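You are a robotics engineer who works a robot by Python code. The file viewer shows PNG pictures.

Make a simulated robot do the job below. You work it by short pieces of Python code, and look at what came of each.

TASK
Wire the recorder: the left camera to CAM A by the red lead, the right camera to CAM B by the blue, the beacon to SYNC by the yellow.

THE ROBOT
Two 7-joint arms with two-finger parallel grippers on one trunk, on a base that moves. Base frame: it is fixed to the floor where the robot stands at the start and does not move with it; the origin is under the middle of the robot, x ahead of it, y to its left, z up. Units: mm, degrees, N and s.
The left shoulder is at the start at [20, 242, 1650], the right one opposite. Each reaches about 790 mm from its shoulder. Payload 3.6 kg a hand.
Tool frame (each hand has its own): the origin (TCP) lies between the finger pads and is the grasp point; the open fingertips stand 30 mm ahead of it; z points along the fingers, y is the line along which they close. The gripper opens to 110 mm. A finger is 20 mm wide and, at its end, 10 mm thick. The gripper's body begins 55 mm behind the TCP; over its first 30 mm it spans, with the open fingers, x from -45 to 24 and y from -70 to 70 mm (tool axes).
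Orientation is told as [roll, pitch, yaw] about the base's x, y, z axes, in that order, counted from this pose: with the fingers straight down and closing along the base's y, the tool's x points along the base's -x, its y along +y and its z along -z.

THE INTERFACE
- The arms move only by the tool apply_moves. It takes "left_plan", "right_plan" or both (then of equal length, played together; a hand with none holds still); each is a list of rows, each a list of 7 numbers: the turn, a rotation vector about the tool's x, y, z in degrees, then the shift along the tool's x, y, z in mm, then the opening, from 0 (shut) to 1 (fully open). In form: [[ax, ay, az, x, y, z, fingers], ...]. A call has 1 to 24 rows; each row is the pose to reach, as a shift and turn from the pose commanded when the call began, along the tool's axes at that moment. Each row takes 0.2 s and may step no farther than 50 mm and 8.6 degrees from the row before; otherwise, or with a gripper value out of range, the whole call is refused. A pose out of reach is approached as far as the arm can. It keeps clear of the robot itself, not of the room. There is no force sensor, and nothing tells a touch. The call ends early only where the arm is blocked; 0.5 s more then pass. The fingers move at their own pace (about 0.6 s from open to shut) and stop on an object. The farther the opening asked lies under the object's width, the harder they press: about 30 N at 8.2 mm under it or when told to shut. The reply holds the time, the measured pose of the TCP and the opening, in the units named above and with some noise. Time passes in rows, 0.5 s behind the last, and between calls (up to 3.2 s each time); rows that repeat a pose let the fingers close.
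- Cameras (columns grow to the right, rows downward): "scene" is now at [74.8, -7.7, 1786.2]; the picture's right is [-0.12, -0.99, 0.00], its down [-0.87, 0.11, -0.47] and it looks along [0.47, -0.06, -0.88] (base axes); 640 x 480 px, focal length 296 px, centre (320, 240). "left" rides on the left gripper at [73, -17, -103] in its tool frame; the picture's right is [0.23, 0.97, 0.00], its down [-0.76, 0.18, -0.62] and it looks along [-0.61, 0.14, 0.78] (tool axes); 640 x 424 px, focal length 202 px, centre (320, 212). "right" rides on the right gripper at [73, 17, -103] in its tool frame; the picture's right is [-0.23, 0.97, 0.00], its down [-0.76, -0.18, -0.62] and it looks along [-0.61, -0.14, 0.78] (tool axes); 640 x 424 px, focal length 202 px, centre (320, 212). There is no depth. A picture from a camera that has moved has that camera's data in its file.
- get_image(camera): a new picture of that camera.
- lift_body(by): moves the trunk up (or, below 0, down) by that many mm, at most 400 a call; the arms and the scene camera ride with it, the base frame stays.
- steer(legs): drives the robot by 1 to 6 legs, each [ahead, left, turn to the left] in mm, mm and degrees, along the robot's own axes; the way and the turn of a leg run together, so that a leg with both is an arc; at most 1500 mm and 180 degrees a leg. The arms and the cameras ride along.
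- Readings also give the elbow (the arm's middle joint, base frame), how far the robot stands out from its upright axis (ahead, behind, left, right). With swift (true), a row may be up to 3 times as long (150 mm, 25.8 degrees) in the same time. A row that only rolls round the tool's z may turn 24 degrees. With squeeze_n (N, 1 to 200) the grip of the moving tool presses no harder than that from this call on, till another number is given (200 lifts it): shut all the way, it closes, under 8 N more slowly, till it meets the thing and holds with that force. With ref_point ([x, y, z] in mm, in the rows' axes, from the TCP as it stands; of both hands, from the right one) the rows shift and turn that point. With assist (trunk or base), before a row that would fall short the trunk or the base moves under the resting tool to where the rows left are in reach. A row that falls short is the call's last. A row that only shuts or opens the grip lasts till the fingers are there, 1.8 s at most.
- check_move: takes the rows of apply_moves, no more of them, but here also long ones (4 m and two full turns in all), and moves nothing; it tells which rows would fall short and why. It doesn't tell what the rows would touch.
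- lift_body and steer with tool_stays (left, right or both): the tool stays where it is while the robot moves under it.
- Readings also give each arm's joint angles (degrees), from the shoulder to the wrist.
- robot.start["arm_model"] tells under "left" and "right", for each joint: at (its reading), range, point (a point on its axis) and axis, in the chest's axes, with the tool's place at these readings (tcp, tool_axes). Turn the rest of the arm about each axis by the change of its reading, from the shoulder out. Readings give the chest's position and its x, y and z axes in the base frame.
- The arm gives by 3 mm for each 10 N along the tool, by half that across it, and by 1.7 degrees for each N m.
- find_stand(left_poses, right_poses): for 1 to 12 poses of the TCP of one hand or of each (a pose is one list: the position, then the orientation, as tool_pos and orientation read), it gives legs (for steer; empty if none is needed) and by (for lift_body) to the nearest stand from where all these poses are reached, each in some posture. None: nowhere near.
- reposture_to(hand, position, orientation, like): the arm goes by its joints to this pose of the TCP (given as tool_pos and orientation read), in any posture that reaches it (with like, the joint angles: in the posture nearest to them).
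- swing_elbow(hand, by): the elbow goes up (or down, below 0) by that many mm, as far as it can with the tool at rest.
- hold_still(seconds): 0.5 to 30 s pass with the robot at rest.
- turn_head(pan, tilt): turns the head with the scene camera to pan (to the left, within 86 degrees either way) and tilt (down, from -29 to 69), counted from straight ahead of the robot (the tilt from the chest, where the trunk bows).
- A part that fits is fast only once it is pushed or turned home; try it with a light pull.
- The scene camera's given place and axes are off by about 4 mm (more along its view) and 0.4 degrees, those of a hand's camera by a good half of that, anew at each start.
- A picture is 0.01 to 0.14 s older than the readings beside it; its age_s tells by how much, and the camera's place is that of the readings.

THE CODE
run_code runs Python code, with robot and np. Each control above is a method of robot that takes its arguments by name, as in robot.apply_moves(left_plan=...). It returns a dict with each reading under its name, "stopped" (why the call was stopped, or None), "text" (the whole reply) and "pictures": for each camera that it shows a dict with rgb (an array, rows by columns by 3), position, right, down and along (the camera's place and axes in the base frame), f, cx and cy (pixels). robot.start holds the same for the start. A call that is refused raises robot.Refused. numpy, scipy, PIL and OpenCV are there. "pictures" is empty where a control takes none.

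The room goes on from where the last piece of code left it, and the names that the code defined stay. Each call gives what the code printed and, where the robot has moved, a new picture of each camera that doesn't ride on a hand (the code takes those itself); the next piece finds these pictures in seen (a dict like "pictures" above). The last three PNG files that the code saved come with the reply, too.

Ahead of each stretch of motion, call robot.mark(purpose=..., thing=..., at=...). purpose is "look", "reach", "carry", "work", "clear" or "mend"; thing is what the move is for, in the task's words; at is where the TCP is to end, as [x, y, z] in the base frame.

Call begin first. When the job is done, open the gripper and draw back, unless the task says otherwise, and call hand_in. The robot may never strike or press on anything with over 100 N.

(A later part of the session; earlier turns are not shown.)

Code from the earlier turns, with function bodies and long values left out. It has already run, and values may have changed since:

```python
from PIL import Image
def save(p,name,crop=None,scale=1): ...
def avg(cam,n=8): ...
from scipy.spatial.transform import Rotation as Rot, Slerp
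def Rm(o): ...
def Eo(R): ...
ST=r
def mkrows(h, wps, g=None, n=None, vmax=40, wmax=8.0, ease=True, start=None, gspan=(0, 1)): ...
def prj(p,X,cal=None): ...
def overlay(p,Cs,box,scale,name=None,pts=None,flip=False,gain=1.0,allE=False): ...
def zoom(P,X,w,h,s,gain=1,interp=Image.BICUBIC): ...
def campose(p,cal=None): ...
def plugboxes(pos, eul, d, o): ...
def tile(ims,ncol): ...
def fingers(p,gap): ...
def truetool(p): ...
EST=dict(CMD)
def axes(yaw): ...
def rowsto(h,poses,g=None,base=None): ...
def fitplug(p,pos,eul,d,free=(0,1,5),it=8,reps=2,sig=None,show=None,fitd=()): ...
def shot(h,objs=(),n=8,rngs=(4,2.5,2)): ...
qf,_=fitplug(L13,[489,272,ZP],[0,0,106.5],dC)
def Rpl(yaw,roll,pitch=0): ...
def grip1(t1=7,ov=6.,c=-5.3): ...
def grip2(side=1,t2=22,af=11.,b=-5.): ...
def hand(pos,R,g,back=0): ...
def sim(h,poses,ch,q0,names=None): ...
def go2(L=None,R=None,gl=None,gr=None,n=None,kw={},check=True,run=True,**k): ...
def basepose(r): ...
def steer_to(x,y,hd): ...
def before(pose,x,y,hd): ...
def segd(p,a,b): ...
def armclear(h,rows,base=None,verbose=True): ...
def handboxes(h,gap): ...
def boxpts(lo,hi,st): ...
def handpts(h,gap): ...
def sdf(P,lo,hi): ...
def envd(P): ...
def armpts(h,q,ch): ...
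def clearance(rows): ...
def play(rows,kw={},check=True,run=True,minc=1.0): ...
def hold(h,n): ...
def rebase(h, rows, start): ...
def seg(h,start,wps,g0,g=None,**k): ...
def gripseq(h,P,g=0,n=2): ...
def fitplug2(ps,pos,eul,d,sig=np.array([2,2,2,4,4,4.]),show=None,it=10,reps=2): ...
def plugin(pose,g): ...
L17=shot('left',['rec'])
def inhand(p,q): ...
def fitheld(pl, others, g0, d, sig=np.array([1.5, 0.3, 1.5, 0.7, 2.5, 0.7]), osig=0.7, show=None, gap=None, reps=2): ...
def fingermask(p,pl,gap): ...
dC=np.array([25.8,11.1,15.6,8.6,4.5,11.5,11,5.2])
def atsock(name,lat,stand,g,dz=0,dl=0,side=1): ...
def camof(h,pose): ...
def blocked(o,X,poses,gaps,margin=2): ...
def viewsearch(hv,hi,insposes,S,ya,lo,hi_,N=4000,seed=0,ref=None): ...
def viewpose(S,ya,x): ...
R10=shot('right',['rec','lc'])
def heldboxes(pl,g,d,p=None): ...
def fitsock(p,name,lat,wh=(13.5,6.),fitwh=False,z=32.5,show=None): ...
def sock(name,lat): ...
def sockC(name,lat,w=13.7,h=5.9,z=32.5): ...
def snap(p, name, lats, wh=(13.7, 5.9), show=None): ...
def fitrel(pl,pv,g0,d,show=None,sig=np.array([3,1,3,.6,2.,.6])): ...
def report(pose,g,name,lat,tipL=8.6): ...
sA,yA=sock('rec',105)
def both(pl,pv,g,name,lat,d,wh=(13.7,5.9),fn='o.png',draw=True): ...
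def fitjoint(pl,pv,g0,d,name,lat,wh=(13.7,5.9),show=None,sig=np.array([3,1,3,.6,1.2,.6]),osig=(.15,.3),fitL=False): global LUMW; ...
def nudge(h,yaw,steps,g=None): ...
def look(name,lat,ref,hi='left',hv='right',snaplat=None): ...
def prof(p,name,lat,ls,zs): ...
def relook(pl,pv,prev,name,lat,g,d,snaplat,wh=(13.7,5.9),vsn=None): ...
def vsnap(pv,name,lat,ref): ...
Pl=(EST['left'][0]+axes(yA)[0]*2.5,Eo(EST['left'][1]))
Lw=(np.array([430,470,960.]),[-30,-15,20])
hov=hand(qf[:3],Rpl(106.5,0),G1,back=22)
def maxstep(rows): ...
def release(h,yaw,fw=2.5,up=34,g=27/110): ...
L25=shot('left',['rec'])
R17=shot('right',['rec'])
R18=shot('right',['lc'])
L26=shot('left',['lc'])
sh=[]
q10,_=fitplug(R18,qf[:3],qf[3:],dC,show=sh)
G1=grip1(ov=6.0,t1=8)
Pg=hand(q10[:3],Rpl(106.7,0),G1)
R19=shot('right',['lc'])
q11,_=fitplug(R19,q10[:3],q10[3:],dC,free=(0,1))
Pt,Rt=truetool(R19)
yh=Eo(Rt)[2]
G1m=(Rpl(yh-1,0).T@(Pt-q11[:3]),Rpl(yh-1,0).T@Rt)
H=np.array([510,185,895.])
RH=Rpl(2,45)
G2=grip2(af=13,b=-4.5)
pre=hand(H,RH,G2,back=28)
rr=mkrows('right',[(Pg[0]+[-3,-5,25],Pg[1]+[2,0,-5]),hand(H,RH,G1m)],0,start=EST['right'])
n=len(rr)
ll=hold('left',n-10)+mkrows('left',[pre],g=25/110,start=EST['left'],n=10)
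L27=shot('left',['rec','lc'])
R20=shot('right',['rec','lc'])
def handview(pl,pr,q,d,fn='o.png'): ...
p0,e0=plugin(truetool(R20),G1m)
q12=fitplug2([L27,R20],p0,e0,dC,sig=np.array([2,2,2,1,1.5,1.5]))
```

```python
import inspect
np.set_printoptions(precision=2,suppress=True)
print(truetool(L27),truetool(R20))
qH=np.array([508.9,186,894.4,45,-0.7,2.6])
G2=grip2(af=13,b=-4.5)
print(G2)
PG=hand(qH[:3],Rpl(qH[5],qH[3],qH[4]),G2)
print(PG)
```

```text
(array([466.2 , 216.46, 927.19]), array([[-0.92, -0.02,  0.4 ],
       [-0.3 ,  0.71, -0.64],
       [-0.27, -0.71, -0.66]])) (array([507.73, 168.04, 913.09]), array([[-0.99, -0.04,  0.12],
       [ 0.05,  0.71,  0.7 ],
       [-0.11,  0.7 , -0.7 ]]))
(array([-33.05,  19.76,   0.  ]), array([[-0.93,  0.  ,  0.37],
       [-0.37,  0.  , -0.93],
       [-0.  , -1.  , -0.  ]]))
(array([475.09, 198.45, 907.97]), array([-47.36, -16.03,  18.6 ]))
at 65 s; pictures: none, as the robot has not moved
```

```python
EST['left']=truetool(L27);EST['right']=truetool(R20)
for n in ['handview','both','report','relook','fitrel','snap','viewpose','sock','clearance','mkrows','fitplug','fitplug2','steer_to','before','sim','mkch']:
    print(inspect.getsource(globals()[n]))
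handview(L27,R20,qH,dC)
rows=gripseq('left',PG,n=3)
play({'left':rows},run=False)
print(clearance({'left':rows}))
```

```text
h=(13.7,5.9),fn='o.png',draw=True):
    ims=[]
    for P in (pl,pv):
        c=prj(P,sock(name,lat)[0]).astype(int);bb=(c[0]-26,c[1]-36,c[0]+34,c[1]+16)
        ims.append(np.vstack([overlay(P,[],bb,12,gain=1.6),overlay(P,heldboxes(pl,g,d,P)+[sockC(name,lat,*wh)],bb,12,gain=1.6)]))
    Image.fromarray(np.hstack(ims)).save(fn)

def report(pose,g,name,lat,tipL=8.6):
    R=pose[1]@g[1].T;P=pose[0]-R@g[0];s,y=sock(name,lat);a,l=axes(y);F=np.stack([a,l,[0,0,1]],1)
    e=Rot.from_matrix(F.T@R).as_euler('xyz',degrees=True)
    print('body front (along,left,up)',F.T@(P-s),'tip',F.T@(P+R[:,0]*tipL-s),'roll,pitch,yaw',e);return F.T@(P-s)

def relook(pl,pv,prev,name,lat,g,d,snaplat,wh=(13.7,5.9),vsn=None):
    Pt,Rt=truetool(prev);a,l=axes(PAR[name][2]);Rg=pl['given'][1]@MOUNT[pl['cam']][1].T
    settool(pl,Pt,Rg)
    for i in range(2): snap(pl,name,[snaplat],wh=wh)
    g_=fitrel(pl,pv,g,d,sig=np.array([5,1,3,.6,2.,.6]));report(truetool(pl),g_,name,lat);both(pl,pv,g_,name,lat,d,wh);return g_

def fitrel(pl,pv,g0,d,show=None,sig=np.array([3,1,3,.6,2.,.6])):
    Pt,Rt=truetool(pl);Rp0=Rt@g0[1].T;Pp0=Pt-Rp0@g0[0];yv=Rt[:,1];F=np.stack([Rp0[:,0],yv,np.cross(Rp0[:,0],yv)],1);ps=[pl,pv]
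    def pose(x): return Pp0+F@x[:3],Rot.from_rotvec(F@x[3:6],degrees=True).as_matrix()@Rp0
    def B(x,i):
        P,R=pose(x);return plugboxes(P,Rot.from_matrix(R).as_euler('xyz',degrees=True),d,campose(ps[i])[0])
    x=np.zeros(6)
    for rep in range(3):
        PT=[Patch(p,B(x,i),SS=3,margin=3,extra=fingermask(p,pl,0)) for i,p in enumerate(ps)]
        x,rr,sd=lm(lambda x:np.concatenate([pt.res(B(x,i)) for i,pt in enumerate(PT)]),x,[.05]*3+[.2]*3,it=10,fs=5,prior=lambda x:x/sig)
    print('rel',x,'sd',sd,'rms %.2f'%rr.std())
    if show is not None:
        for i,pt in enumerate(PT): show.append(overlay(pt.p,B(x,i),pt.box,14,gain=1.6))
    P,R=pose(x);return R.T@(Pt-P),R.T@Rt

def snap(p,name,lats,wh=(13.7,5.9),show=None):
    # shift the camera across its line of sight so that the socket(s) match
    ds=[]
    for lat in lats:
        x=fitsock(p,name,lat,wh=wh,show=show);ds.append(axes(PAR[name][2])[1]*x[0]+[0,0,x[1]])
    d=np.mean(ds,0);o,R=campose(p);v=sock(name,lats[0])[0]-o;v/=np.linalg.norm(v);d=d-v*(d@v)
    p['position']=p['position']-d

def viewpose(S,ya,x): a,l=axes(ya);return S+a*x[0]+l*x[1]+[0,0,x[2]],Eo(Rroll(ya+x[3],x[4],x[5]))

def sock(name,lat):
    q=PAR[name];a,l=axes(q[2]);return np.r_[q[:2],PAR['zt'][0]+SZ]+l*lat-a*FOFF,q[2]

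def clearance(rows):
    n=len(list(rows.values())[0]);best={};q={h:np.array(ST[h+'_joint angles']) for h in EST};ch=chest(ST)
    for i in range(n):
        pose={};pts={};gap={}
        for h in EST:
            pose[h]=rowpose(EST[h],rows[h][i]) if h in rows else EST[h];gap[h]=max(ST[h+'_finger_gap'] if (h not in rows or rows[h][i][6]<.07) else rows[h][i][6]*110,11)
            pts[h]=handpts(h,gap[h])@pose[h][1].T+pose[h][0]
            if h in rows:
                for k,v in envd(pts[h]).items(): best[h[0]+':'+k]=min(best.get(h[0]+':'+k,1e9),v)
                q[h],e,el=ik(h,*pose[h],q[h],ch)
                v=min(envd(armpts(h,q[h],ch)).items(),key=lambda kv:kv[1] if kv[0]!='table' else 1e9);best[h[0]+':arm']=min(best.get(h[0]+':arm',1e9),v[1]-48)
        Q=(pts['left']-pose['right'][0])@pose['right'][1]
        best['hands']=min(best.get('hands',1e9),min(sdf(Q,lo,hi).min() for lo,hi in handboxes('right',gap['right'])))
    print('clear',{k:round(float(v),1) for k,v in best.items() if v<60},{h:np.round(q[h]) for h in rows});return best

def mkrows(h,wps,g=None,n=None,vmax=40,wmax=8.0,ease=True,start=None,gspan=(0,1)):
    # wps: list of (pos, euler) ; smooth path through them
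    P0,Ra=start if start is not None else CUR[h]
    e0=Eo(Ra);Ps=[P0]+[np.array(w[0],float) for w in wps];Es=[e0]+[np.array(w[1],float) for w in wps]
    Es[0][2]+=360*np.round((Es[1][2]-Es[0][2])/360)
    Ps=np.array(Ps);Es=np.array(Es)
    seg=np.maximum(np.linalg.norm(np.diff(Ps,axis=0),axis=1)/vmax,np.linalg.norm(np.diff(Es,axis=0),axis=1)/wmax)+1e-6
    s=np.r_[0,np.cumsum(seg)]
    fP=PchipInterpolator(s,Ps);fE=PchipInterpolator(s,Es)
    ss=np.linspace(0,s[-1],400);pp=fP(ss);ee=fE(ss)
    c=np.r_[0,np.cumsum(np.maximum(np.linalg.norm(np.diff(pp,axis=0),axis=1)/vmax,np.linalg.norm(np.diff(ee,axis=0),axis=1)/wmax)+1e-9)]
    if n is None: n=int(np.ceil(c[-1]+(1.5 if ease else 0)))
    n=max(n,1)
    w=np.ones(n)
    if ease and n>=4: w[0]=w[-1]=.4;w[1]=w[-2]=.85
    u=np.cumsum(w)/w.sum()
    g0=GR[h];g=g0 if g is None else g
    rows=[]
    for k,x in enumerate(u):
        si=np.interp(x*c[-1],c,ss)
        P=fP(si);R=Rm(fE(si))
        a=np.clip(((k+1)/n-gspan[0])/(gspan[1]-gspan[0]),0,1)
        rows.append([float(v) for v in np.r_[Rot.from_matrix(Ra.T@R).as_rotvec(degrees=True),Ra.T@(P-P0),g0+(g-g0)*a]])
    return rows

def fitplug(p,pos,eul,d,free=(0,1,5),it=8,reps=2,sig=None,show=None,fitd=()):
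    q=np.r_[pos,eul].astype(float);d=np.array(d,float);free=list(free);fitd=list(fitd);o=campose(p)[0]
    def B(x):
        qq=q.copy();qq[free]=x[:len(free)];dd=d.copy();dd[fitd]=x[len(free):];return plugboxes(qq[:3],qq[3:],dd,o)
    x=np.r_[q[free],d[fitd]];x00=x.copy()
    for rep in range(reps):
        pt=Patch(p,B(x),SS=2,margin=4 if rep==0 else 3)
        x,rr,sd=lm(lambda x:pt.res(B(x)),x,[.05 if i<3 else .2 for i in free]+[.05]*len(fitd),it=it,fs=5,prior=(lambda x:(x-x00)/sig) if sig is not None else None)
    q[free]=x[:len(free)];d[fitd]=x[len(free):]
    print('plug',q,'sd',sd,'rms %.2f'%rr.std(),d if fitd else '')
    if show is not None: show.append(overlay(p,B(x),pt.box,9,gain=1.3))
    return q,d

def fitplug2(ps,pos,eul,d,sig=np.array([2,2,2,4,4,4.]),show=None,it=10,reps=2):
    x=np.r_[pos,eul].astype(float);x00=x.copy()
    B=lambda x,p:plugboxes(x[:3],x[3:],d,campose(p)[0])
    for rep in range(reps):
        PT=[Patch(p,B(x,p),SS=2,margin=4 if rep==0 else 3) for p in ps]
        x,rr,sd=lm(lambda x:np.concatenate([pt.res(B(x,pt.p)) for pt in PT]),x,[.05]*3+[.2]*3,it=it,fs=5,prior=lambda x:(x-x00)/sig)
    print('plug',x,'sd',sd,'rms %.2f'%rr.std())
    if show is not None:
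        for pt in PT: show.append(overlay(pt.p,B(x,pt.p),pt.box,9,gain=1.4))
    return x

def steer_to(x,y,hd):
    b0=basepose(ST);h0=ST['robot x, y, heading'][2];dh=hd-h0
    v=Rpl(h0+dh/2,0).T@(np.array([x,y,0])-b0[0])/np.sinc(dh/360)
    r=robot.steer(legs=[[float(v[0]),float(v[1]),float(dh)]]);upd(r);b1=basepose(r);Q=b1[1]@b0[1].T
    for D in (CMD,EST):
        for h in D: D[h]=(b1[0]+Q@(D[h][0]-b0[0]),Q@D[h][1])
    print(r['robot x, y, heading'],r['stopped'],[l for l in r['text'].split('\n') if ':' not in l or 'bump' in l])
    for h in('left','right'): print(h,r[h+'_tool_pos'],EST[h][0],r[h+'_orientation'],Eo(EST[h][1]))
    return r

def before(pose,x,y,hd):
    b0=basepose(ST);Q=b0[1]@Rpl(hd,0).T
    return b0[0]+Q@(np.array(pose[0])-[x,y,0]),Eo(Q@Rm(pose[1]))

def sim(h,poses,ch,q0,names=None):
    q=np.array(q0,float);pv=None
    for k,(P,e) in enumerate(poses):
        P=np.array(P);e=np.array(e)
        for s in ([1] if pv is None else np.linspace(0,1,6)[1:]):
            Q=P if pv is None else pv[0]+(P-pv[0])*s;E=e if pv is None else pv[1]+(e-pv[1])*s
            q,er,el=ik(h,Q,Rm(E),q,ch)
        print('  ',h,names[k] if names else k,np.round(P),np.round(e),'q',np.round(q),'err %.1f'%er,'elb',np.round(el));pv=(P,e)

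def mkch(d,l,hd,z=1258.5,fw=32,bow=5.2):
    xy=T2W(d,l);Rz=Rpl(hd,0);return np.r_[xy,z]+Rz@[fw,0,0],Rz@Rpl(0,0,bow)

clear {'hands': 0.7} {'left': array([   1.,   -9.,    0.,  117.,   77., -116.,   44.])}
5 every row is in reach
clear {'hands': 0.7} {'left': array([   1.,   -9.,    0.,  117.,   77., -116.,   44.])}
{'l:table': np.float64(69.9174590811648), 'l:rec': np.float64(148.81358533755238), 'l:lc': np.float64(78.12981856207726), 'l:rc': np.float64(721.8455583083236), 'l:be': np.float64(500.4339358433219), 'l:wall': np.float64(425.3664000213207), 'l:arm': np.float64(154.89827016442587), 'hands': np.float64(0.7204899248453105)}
at 65 s; pictures: scene, o.png
```

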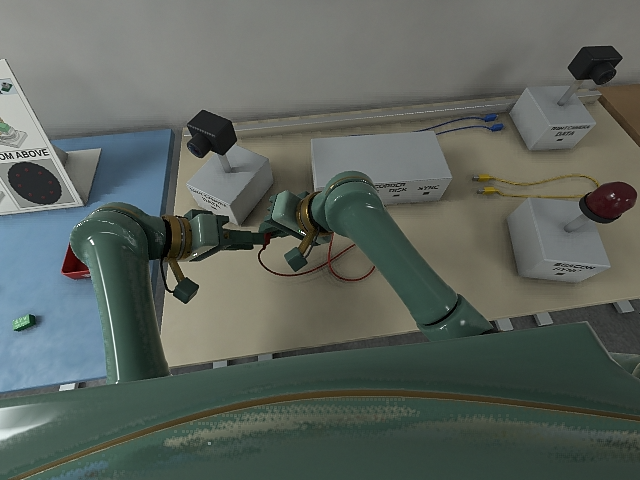

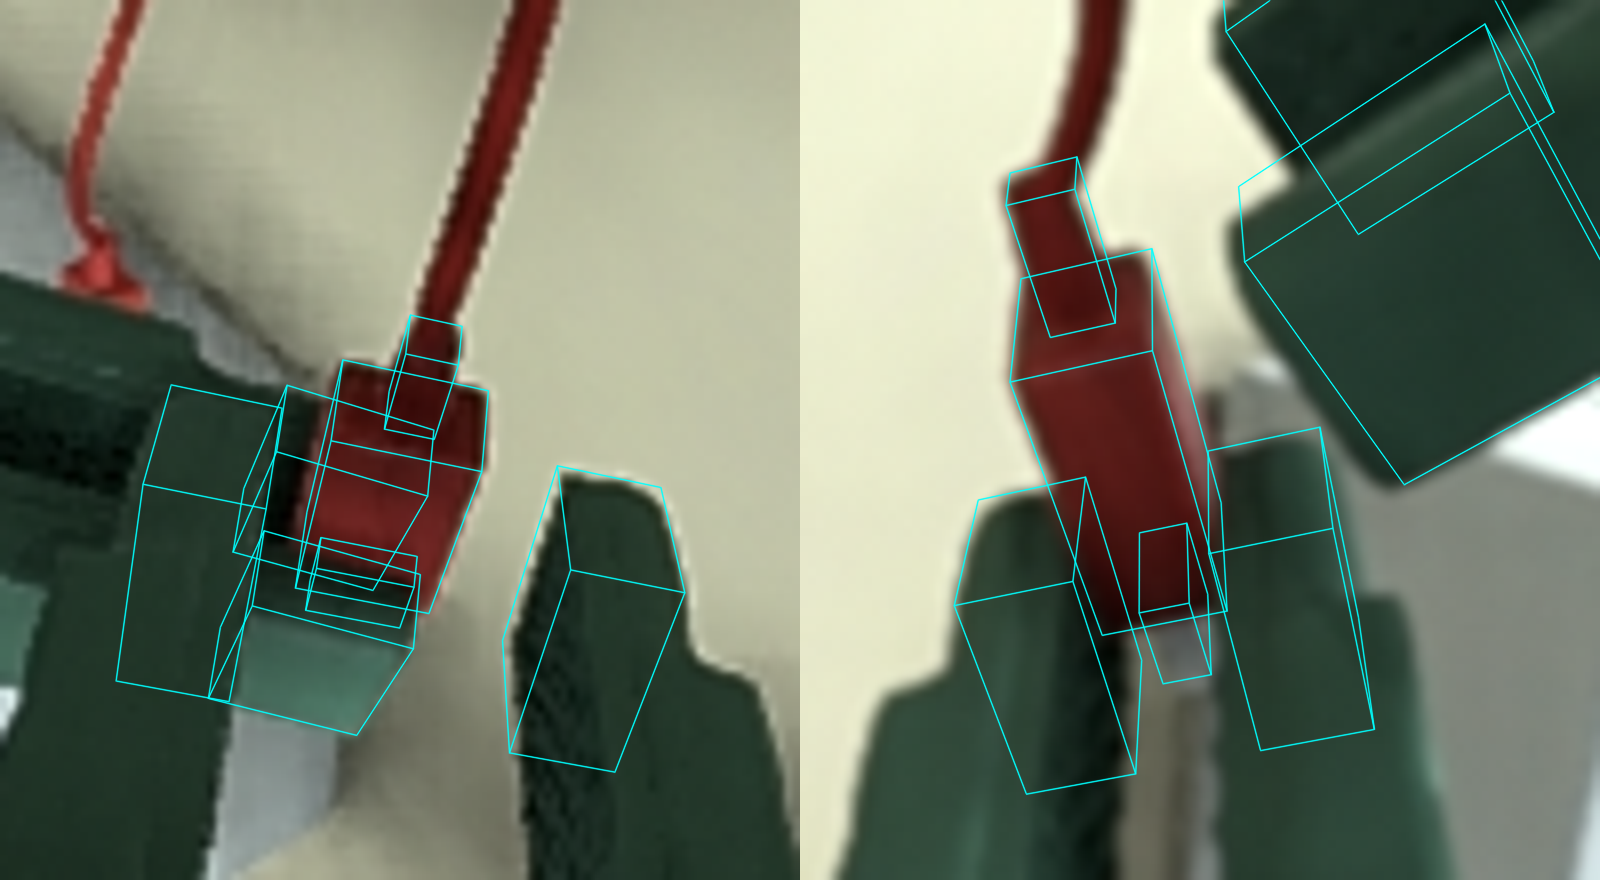

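```python
Rq=Rpl(qH[5],qH[3],qH[4])
for af,b in [(13,-4.5),(14,-4.5),(15,-4.5),(14,-3.5)]:
    G=grip2(af=af,b=b);P_=hand(qH[:3],Rq,G)
    for gap in (25.7,16):
        pts=handpts('left',gap)@Rm(P_[1]).T+P_[0]
        Q=(pts-EST['right'][0])@EST['right'][1]
        D=np.array([sdf(Q,lo,hi) for lo,hi in handboxes('right',11.2)])
        i,j=np.unravel_index(D.argmin(),D.shape)
        print(af,b,gap,D.min().round(1),'box',i,'pt left tool',handpts('left',gap)[j],'in plug',Rq.T@(pts[j]-qH[:3]))
```

```text
13 -4.5 25.7 0.7 box 3 pt left tool [-10.   -22.85  30.  ] in plug [-12.54  -4.31  22.85]
13 -4.5 16 1.1 box 3 pt left tool [-10. -18.  30.] in plug [-12.54  -4.31  18.  ]
14 -4.5 25.7 1.3 box 3 pt left tool [-10.   -22.85  30.  ] in plug [-13.54  -4.31  22.85]
14 -4.5 16 1.9 box 3 pt left tool [-10. -18.  30.] in plug [-13.54  -4.31  18.  ]
15 -4.5 25.7 2.2 box 3 pt left tool [-10.   -22.85  30.  ] in plug [-14.54  -4.31  22.85]
15 -4.5 16 2.8 box 3 pt left tool [-10. -18.  30.] in plug [-14.54  -4.31  18.  ]
14 -3.5 25.7 2.0 box 3 pt left tool [-10.   -22.85  30.  ] in plug [-13.54  -3.31  22.85]
14 -3.5 16 2.5 box 3 pt left tool [-10. -18.  30.] in plug [-13.54  -3.31  18.  ]
at 65 s; pictures: none, as the robot has not moved
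```

```python
G2=grip2(af=13.5,b=-4.2)
PG=hand(qH[:3],Rq,G2)
robot.mark(purpose='reach',thing='red lead, camera-end plug (taken over from the right hand)',at=[float(v) for v in PG[0]])
r=play({'left':gripseq('left',PG,n=3)},minc=0.5)
L28=shot('left');R21=shot('right')
handview(L28,R21,qH,dC)
```

```text
clear {'hands': 1.2} {'left': array([   1.,   -8.,    0.,  117.,   77., -116.,   44.])}
t 66.8 left [471.8, 196.8, 908.6] [-47.8, -15.9, 18.4] gap 15.9 q [0.7, -3.6, -2.9, 117.6, 78.5, -111.6, 44.8] elb [125.1, 260.7, 945.6] chest [155.5, 37.9, 1258.7] stopped None
Lp35 tool [474.57 198.64 908.17] [-47.63 -16.07  18.46] | est [474.57 198.64 908.17] [-47.36 -16.03  18.6 ] | given [473.53 197.85 908.07] [-47.81 -16.09  18.37] | pts 0
Rp36 tool [507.73 168.04 913.09] [44.87 -6.36 -3.12] | est [507.73 168.04 913.09] [44.93 -6.32 -3.07] | given [506.32 168.05 913.72] [44.83 -6.39 -3.16] | pts 0
at 67 s; pictures: scene, o.png
```

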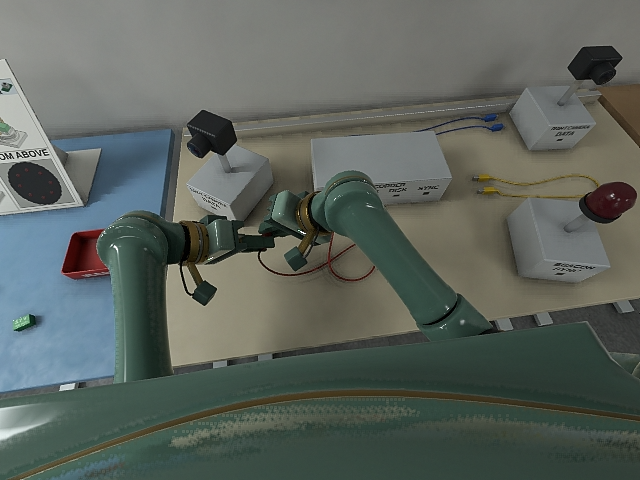

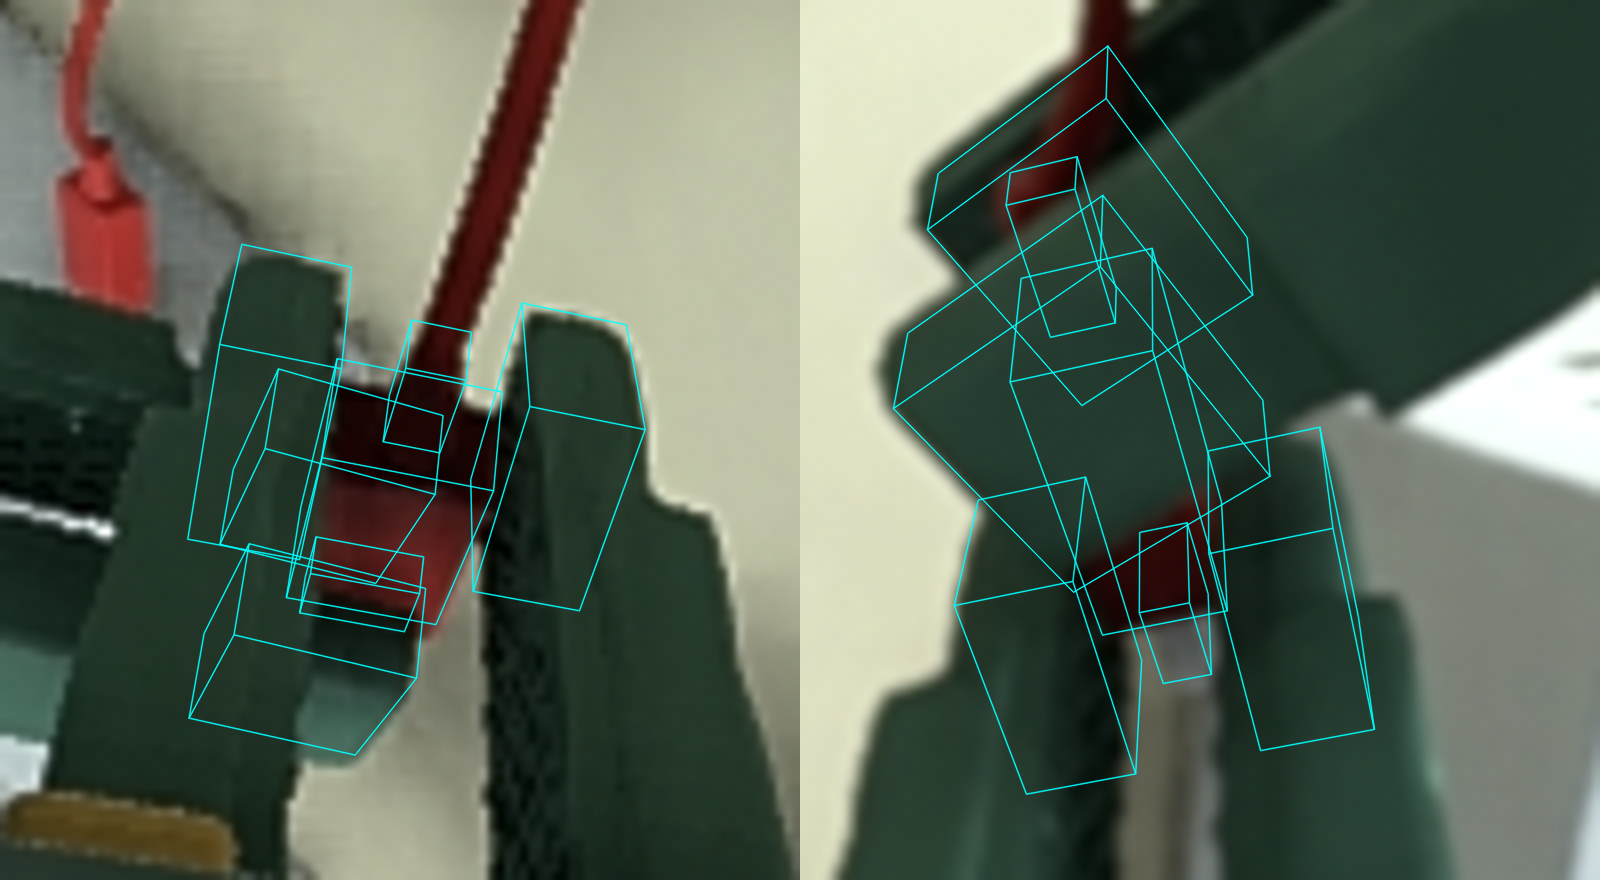

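```python
S,ya=sock('lc',0);a_,l_=axes(ya)
gB=(G2[0]+[0.8,0,0],G2[1])
Pr=(EST['right'][0],Eo(EST['right'][1]))
go=24/110
Pr1=(Pr[0]-EST['right'][1][:,2]*40+Rq[:,0]*6,Pr[1])
VP=viewpose(S,ya,[-46,-185,45,-4,10,-24])
Pl=(EST['left'][0],Eo(EST['left'][1]))
P21=atsock('lc',0,21,gB,dz=0.5)
P55=atsock('lc',0,55,gB,dz=22,dl=-20)
Pm=((Pl[0]+P55[0])/2+[-8,0,12],(Pl[1]+P55[1])/2)
print(Pl,Pm,P55,P21,VP,Pr1)
nL=13
rr=rowsto('right',[Pr],g=go)+seg('right',Pr,[Pr1],go,n=2,ease=False)
rr+=[rr[-1]]*3+seg('right',Pr1,[VP],go,n=nL-3)
rl=hold('left',3)+seg('left',Pl,[Pm,P55,P21],0,n=nL)
print(len(rl),len(rr),maxstep(rl),maxstep(rr))
play({'left':rl,'right':rr},run=False)
```

```text
(array([474.57, 198.64, 908.17]), array([-47.36, -16.03,  18.6 ])) (array([476.81, 272.61, 906.06]), array([-23.68, -19.02,  -1.19])) (array([495.05, 346.59, 879.95]), array([  0.  , -22.  , -20.97])) (array([533.96, 353.09, 858.45]), array([  0.  , -22.  , -20.97])) (array([474.98, 177.58, 882.89]), array([ 24.33,  -9.13, -29.07])) (array([509.09, 140.27, 941.31]), array([44.93, -6.32, -3.07]))
16 16 (np.float64(26.522298884657687), np.float64(5.275244269553226)) (np.float64(19.807851699933106), np.float64(4.1886619642168315))
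clear {'l:table': 27.3, 'l:lc': 34.7, 'r:table': 45.8, 'hands': 5.5} {'left': array([  17.,   14.,  -11.,  100.,   59., -108.,   14.]), 'right': array([  10.,  -11.,  -42.,  104.,   24., -109.,  116.])}
16 every row is in reach
at 67 s; pictures: scene
```

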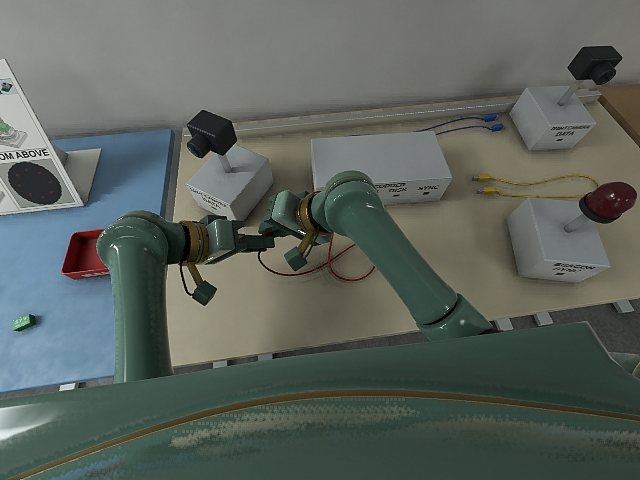

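```python
robot.mark(purpose='carry',thing='red lead plug to the left camera socket',at=[float(v) for v in P21[0]])
r=play({'left':rl,'right':rr})
L29=shot('left',['lc']);R22=shot('right',['lc'])
Image.fromarray(np.hstack([np.clip(L29['rgb'],0,255).astype(np.uint8),np.clip(R22['rgb'],0,255).astype(np.uint8)])).save('a.png')
both(L29,R22,gB,'lc',0,dC)
```

```text
clear {'l:table': 27.3, 'l:lc': 34.7, 'r:table': 45.8, 'hands': 5.5} {'left': array([  17.,   14.,  -11.,  100.,   59., -108.,   14.]), 'right': array([  10.,  -11.,  -42.,  104.,   24., -109.,  116.])}
t 70.9 left [533.6, 350.9, 857.9] [-0.2, -22.3, -20.9] gap 15.9 q [17.1, 13.4, -10.6, 100.7, 59.0, -108.1, 14.0] elb [185.5, 365.2, 968.5] chest [155.6, 38.0, 1258.4] stopped None
t 70.9 right [473.4, 178.7, 885.8] [24.2, -9.1, -29.2] gap 23.8 q [15.4, -5.8, -48.4, 105.0, 31.0, -112.3, 126.2] elb [293.9, -124.2, 959.7] chest [155.6, 38.0, 1258.4] stopped None
Lp37 tool [533.97 352.   858.52] [ -0.18 -22.14 -21.  ] | est [533.96 353.09 858.45] [ -0.   -22.   -20.97] | given [534.63 351.93 858.19] [ -0.24 -22.22 -20.98] | pts 78
Rp38 tool [474.36 177.68 884.45] [ 24.32  -8.95 -28.98] | est [474.98 177.58 882.89] [ 24.33  -9.13 -29.07] | given [474.02 178.67 884.18] [ 24.29  -9.   -29.21] | pts 250
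at 71 s; pictures: scene, a.png, o.png
```

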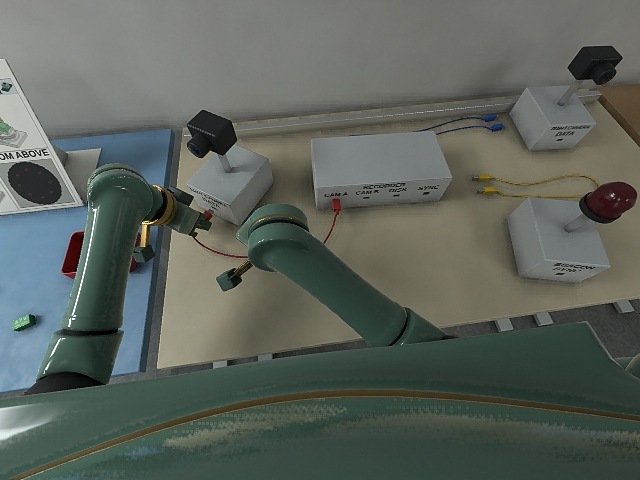

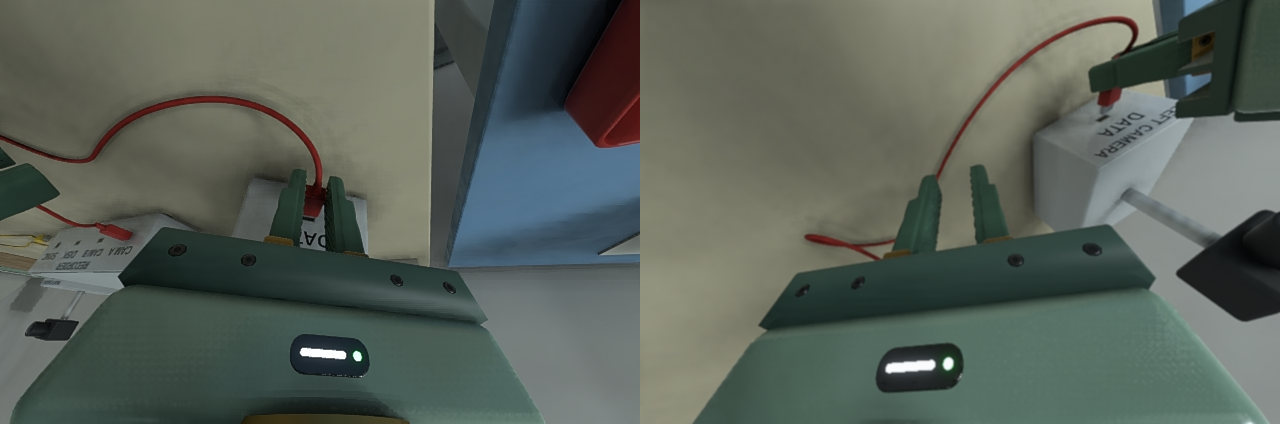

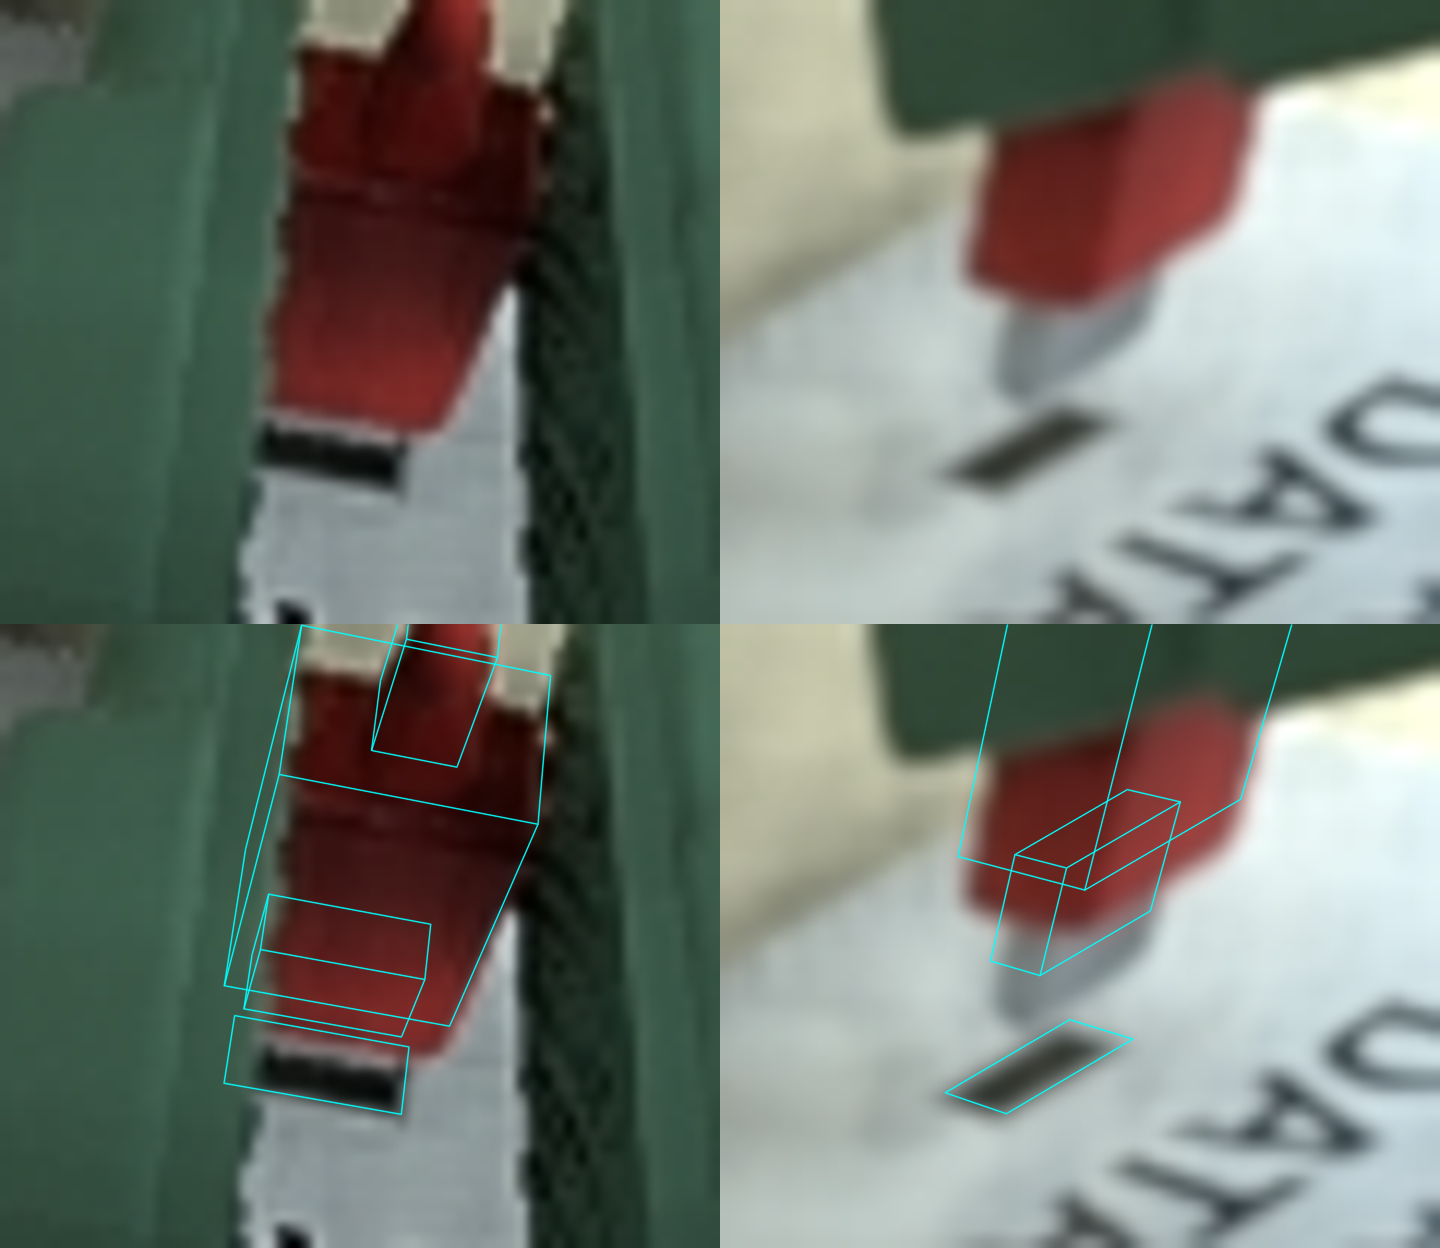

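```python
sh=[]
snap(R22,'lc',[0],show=sh);snap(R22,'lc',[0])
g0=(gB[0]+[-3.5,0,0],gB[1])
g1=fitrel(L29,R22,g0,dC,show=sh)
print(g1[0],Eo(g1[1]))
report(truetool(L29),g1,'lc',0)
both(L29,R22,g1,'lc',0,dC)
```

```text
Rp38 lc 0 socket d(lat,z),w,h [-1.36  0.15 13.7   5.9 ] sd [0.33 0.19] rms 7.0
Rp38 lc 0 socket d(lat,z),w,h [ 0.01  0.01 13.7   5.9 ] sd [0.35 0.18] rms 7.0
rel [-0.47  0.31  1.19 -0.37 -3.05 -0.21] sd [0.15 0.16 0.15 0.53 0.47 0.32] rms 4.65
[-34.72  20.74   0.56] [-89.58   0.06  18.95]
body front (along,left,up) [-17.52  -0.83   1.85] tip [-8.93 -0.87  2.33] roll,pitch,yaw [89.46 -3.2  -0.29]
at 71 s; pictures: o.png
```

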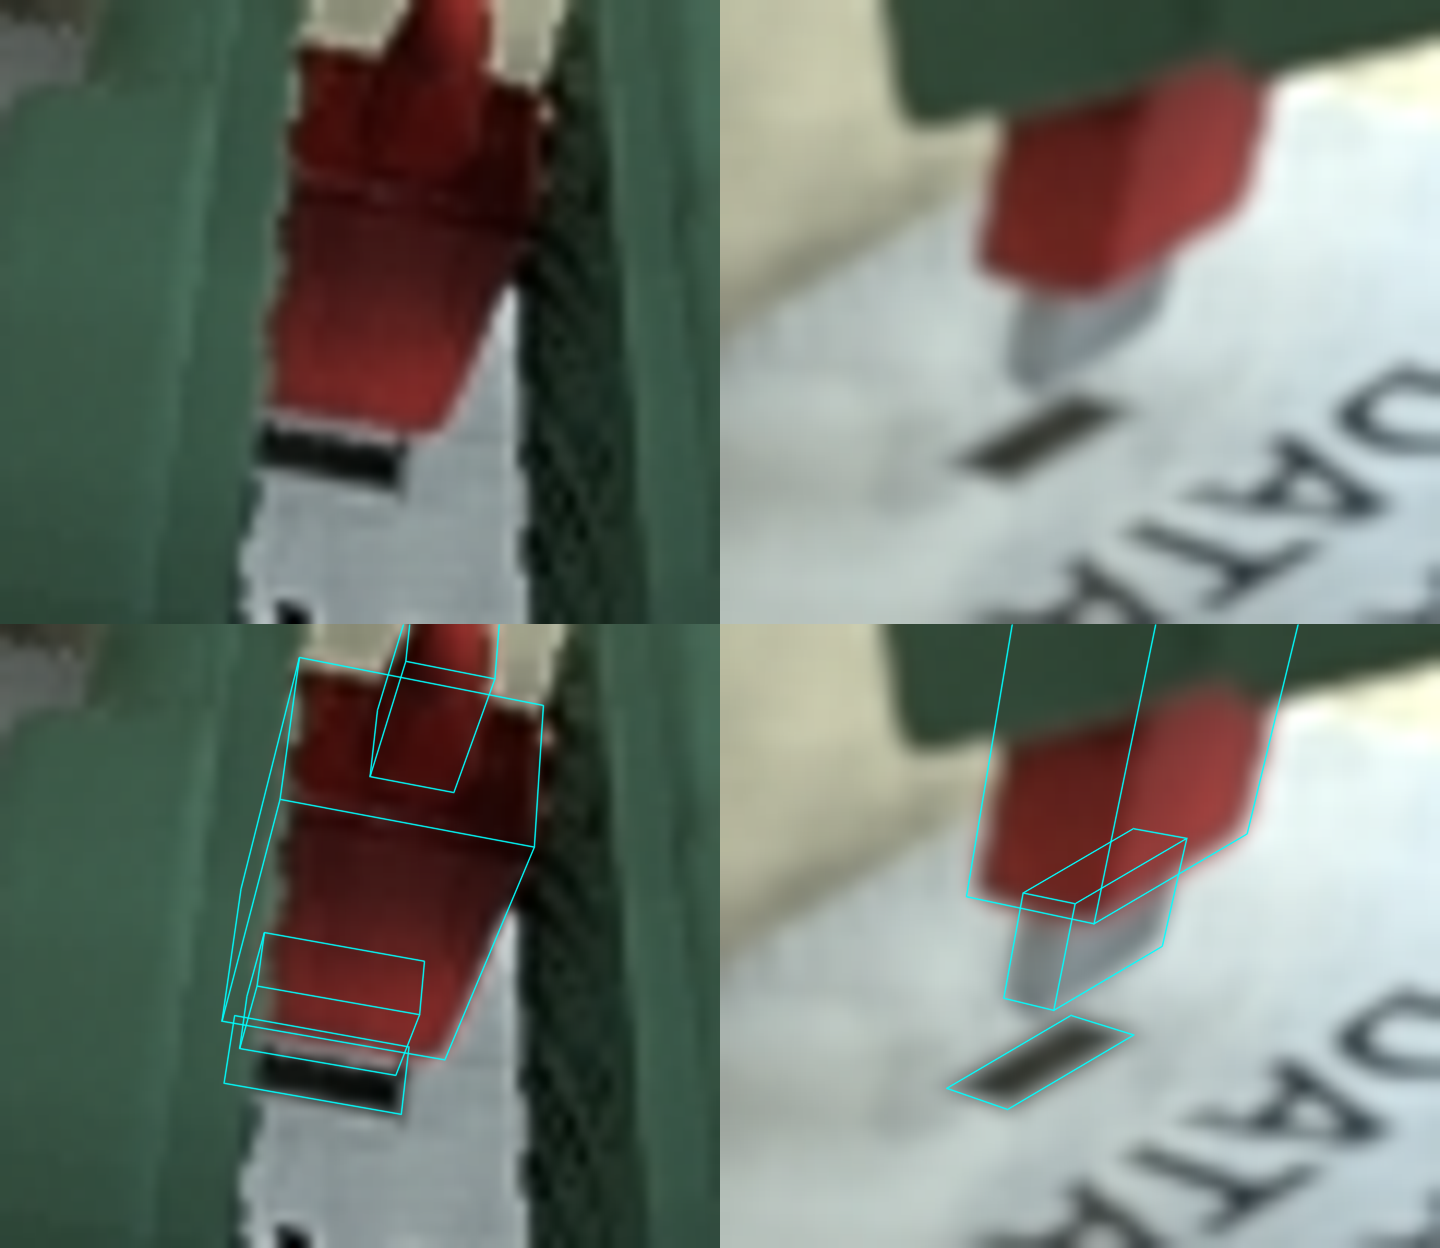

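```python
sh=[]
g2=fitjoint(L29,R22,g1,dC,'lc',0,show=sh,sig=np.array([3,1,3,.6,2.0,.6]),osig=(.6,.6),fitL=True)
print(g2[0],Eo(g2[1]))
report(truetool(L29),g2,'lc',0)
tile(sh,2).save('a.png') if hasattr(tile(sh,2),'save') else Image.fromarray(tile(sh,2)).save('a.png')
```

```text
joint [-0.49 -0.72  0.04 -0.85  2.03  0.11  0.46  0.18  0.4  -0.15  0.67] sd [0.15 0.12 0.16 0.42 0.27 0.18] rms 8.20
[-34.95  19.48   0.07] [-88.81  -0.34  20.97]
body front (along,left,up) [-18.01  -1.55   1.86] tip [-9.41 -1.57  2.04] roll,pitch,yaw [88.6  -1.16 -0.2 ]
at 71 s; pictures: a.png
```

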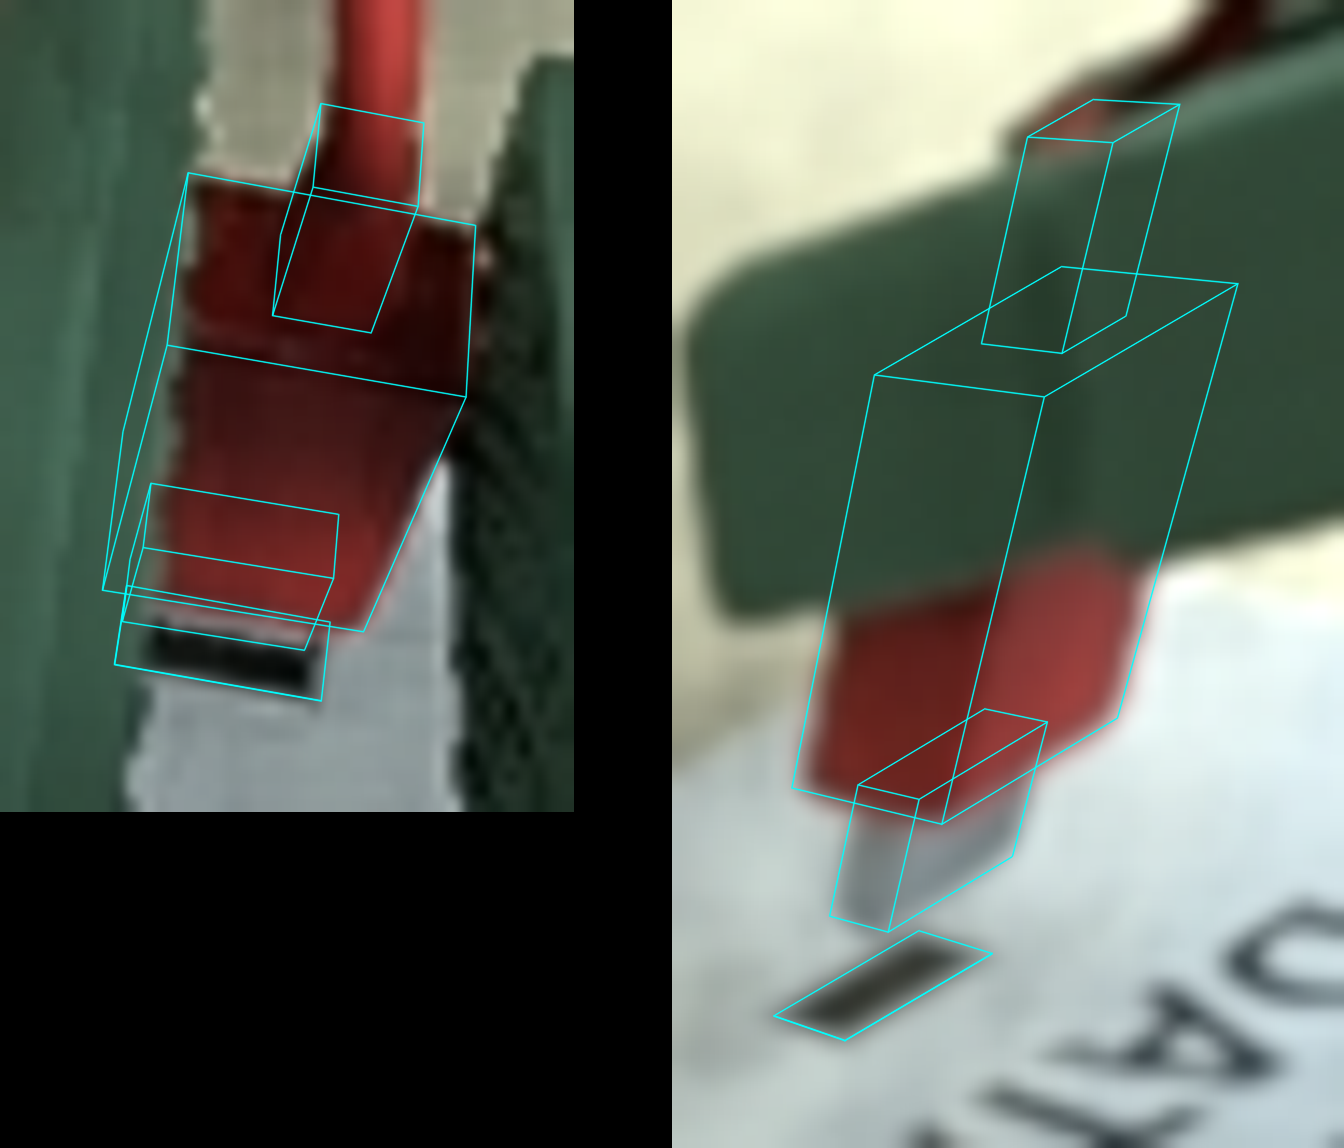

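```python
def gmean(ga,gb,w=.5):
    return ga[0]*(1-w)+gb[0]*w, Rot.from_matrix([ga[1],gb[1]]).mean([1-w,w]).as_matrix()
gC=gmean(g1,g2)
EST['left']=truetool(L29)
report(EST['left'],gC,'lc',0)
P11=atsock('lc',0,11.3,gC,dz=0.4)
print(P11,EST['left'][0],Eo(EST['left'][1]))
robot.mark(purpose='carry',thing='red lead plug to the left camera socket',at=[float(v) for v in P11[0]])
r=play({'left':mkrows('left',[P11],start=EST['left'],n=2,ease=False)})
L30=shot('left',['lc']);R23=avg('right',8);R23['cam']='right';R23['name']='v'
for k in('position','Rg','jit'): R23[k]=R22[k].copy()
sh=[]
g3=fitjoint(L30,R23,gC,dC,'lc',0,show=sh,sig=np.array([1.5,.6,1.5,.6,1.5,.6]),osig=(.5,.5),fitL=True)
print(g3[0],Eo(g3[1]))
report(truetool(L30),g3,'lc',0);report(truetool(L30),gC,'lc',0)
Image.fromarray(tile(sh,2)).save('a.png')
both(L30,R23,g3,'lc',0,dC)
```

```text
body front (along,left,up) [-17.77  -1.19   1.85] tip [-9.18 -1.23  2.18] roll,pitch,yaw [89.03 -2.18 -0.24]
(array([540.95, 350.07, 858.4 ]), array([  0.85, -19.96, -21.12])) [533.97 352.   858.52] [ -0.18 -22.14 -21.  ]
clear {'l:table': 26.9, 'l:lc': 27.9} {'left': array([  19.,   12.,  -12.,   98.,   58., -110.,   16.])}
t 71.6 left [539.5, 349.2, 857.7] [0.6, -20.2, -21.2] gap 15.9 q [19.1, 12.6, -12.0, 98.7, 57.9, -110.0, 15.5] elb [199.4, 361.3, 966.5] chest [155.6, 38.0, 1258.4] stopped None
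Lp39 tool [540.7  349.69 857.89] [  0.69 -20.04 -21.14] | est [540.95 350.07 858.4 ] [  0.85 -19.96 -21.12] | given [540.38 349.03 857.61] [  0.67 -20.13 -21.18] | pts 83
joint [-0.15 -0.17 -0.36 -0.3   0.91  0.16  0.25  0.43  0.8  -0.11  0.55] sd [0.19 0.13 0.17 0.44 0.29 0.19] rms 7.85
[-35.    19.93   0.16] [-88.98  -0.4   20.86]
body front (along,left,up) [-11.52  -0.72  -0.43] tip [-2.93 -0.7  -0.56] roll,pitch,yaw [89.55  0.83  0.08]
body front (along,left,up) [-11.38  -0.55  -0.07] tip [-2.78 -0.56 -0.06] roll,pitch,yaw [89.85 -0.07 -0.08]
at 72 s; pictures: scene, a.png, o.png
```

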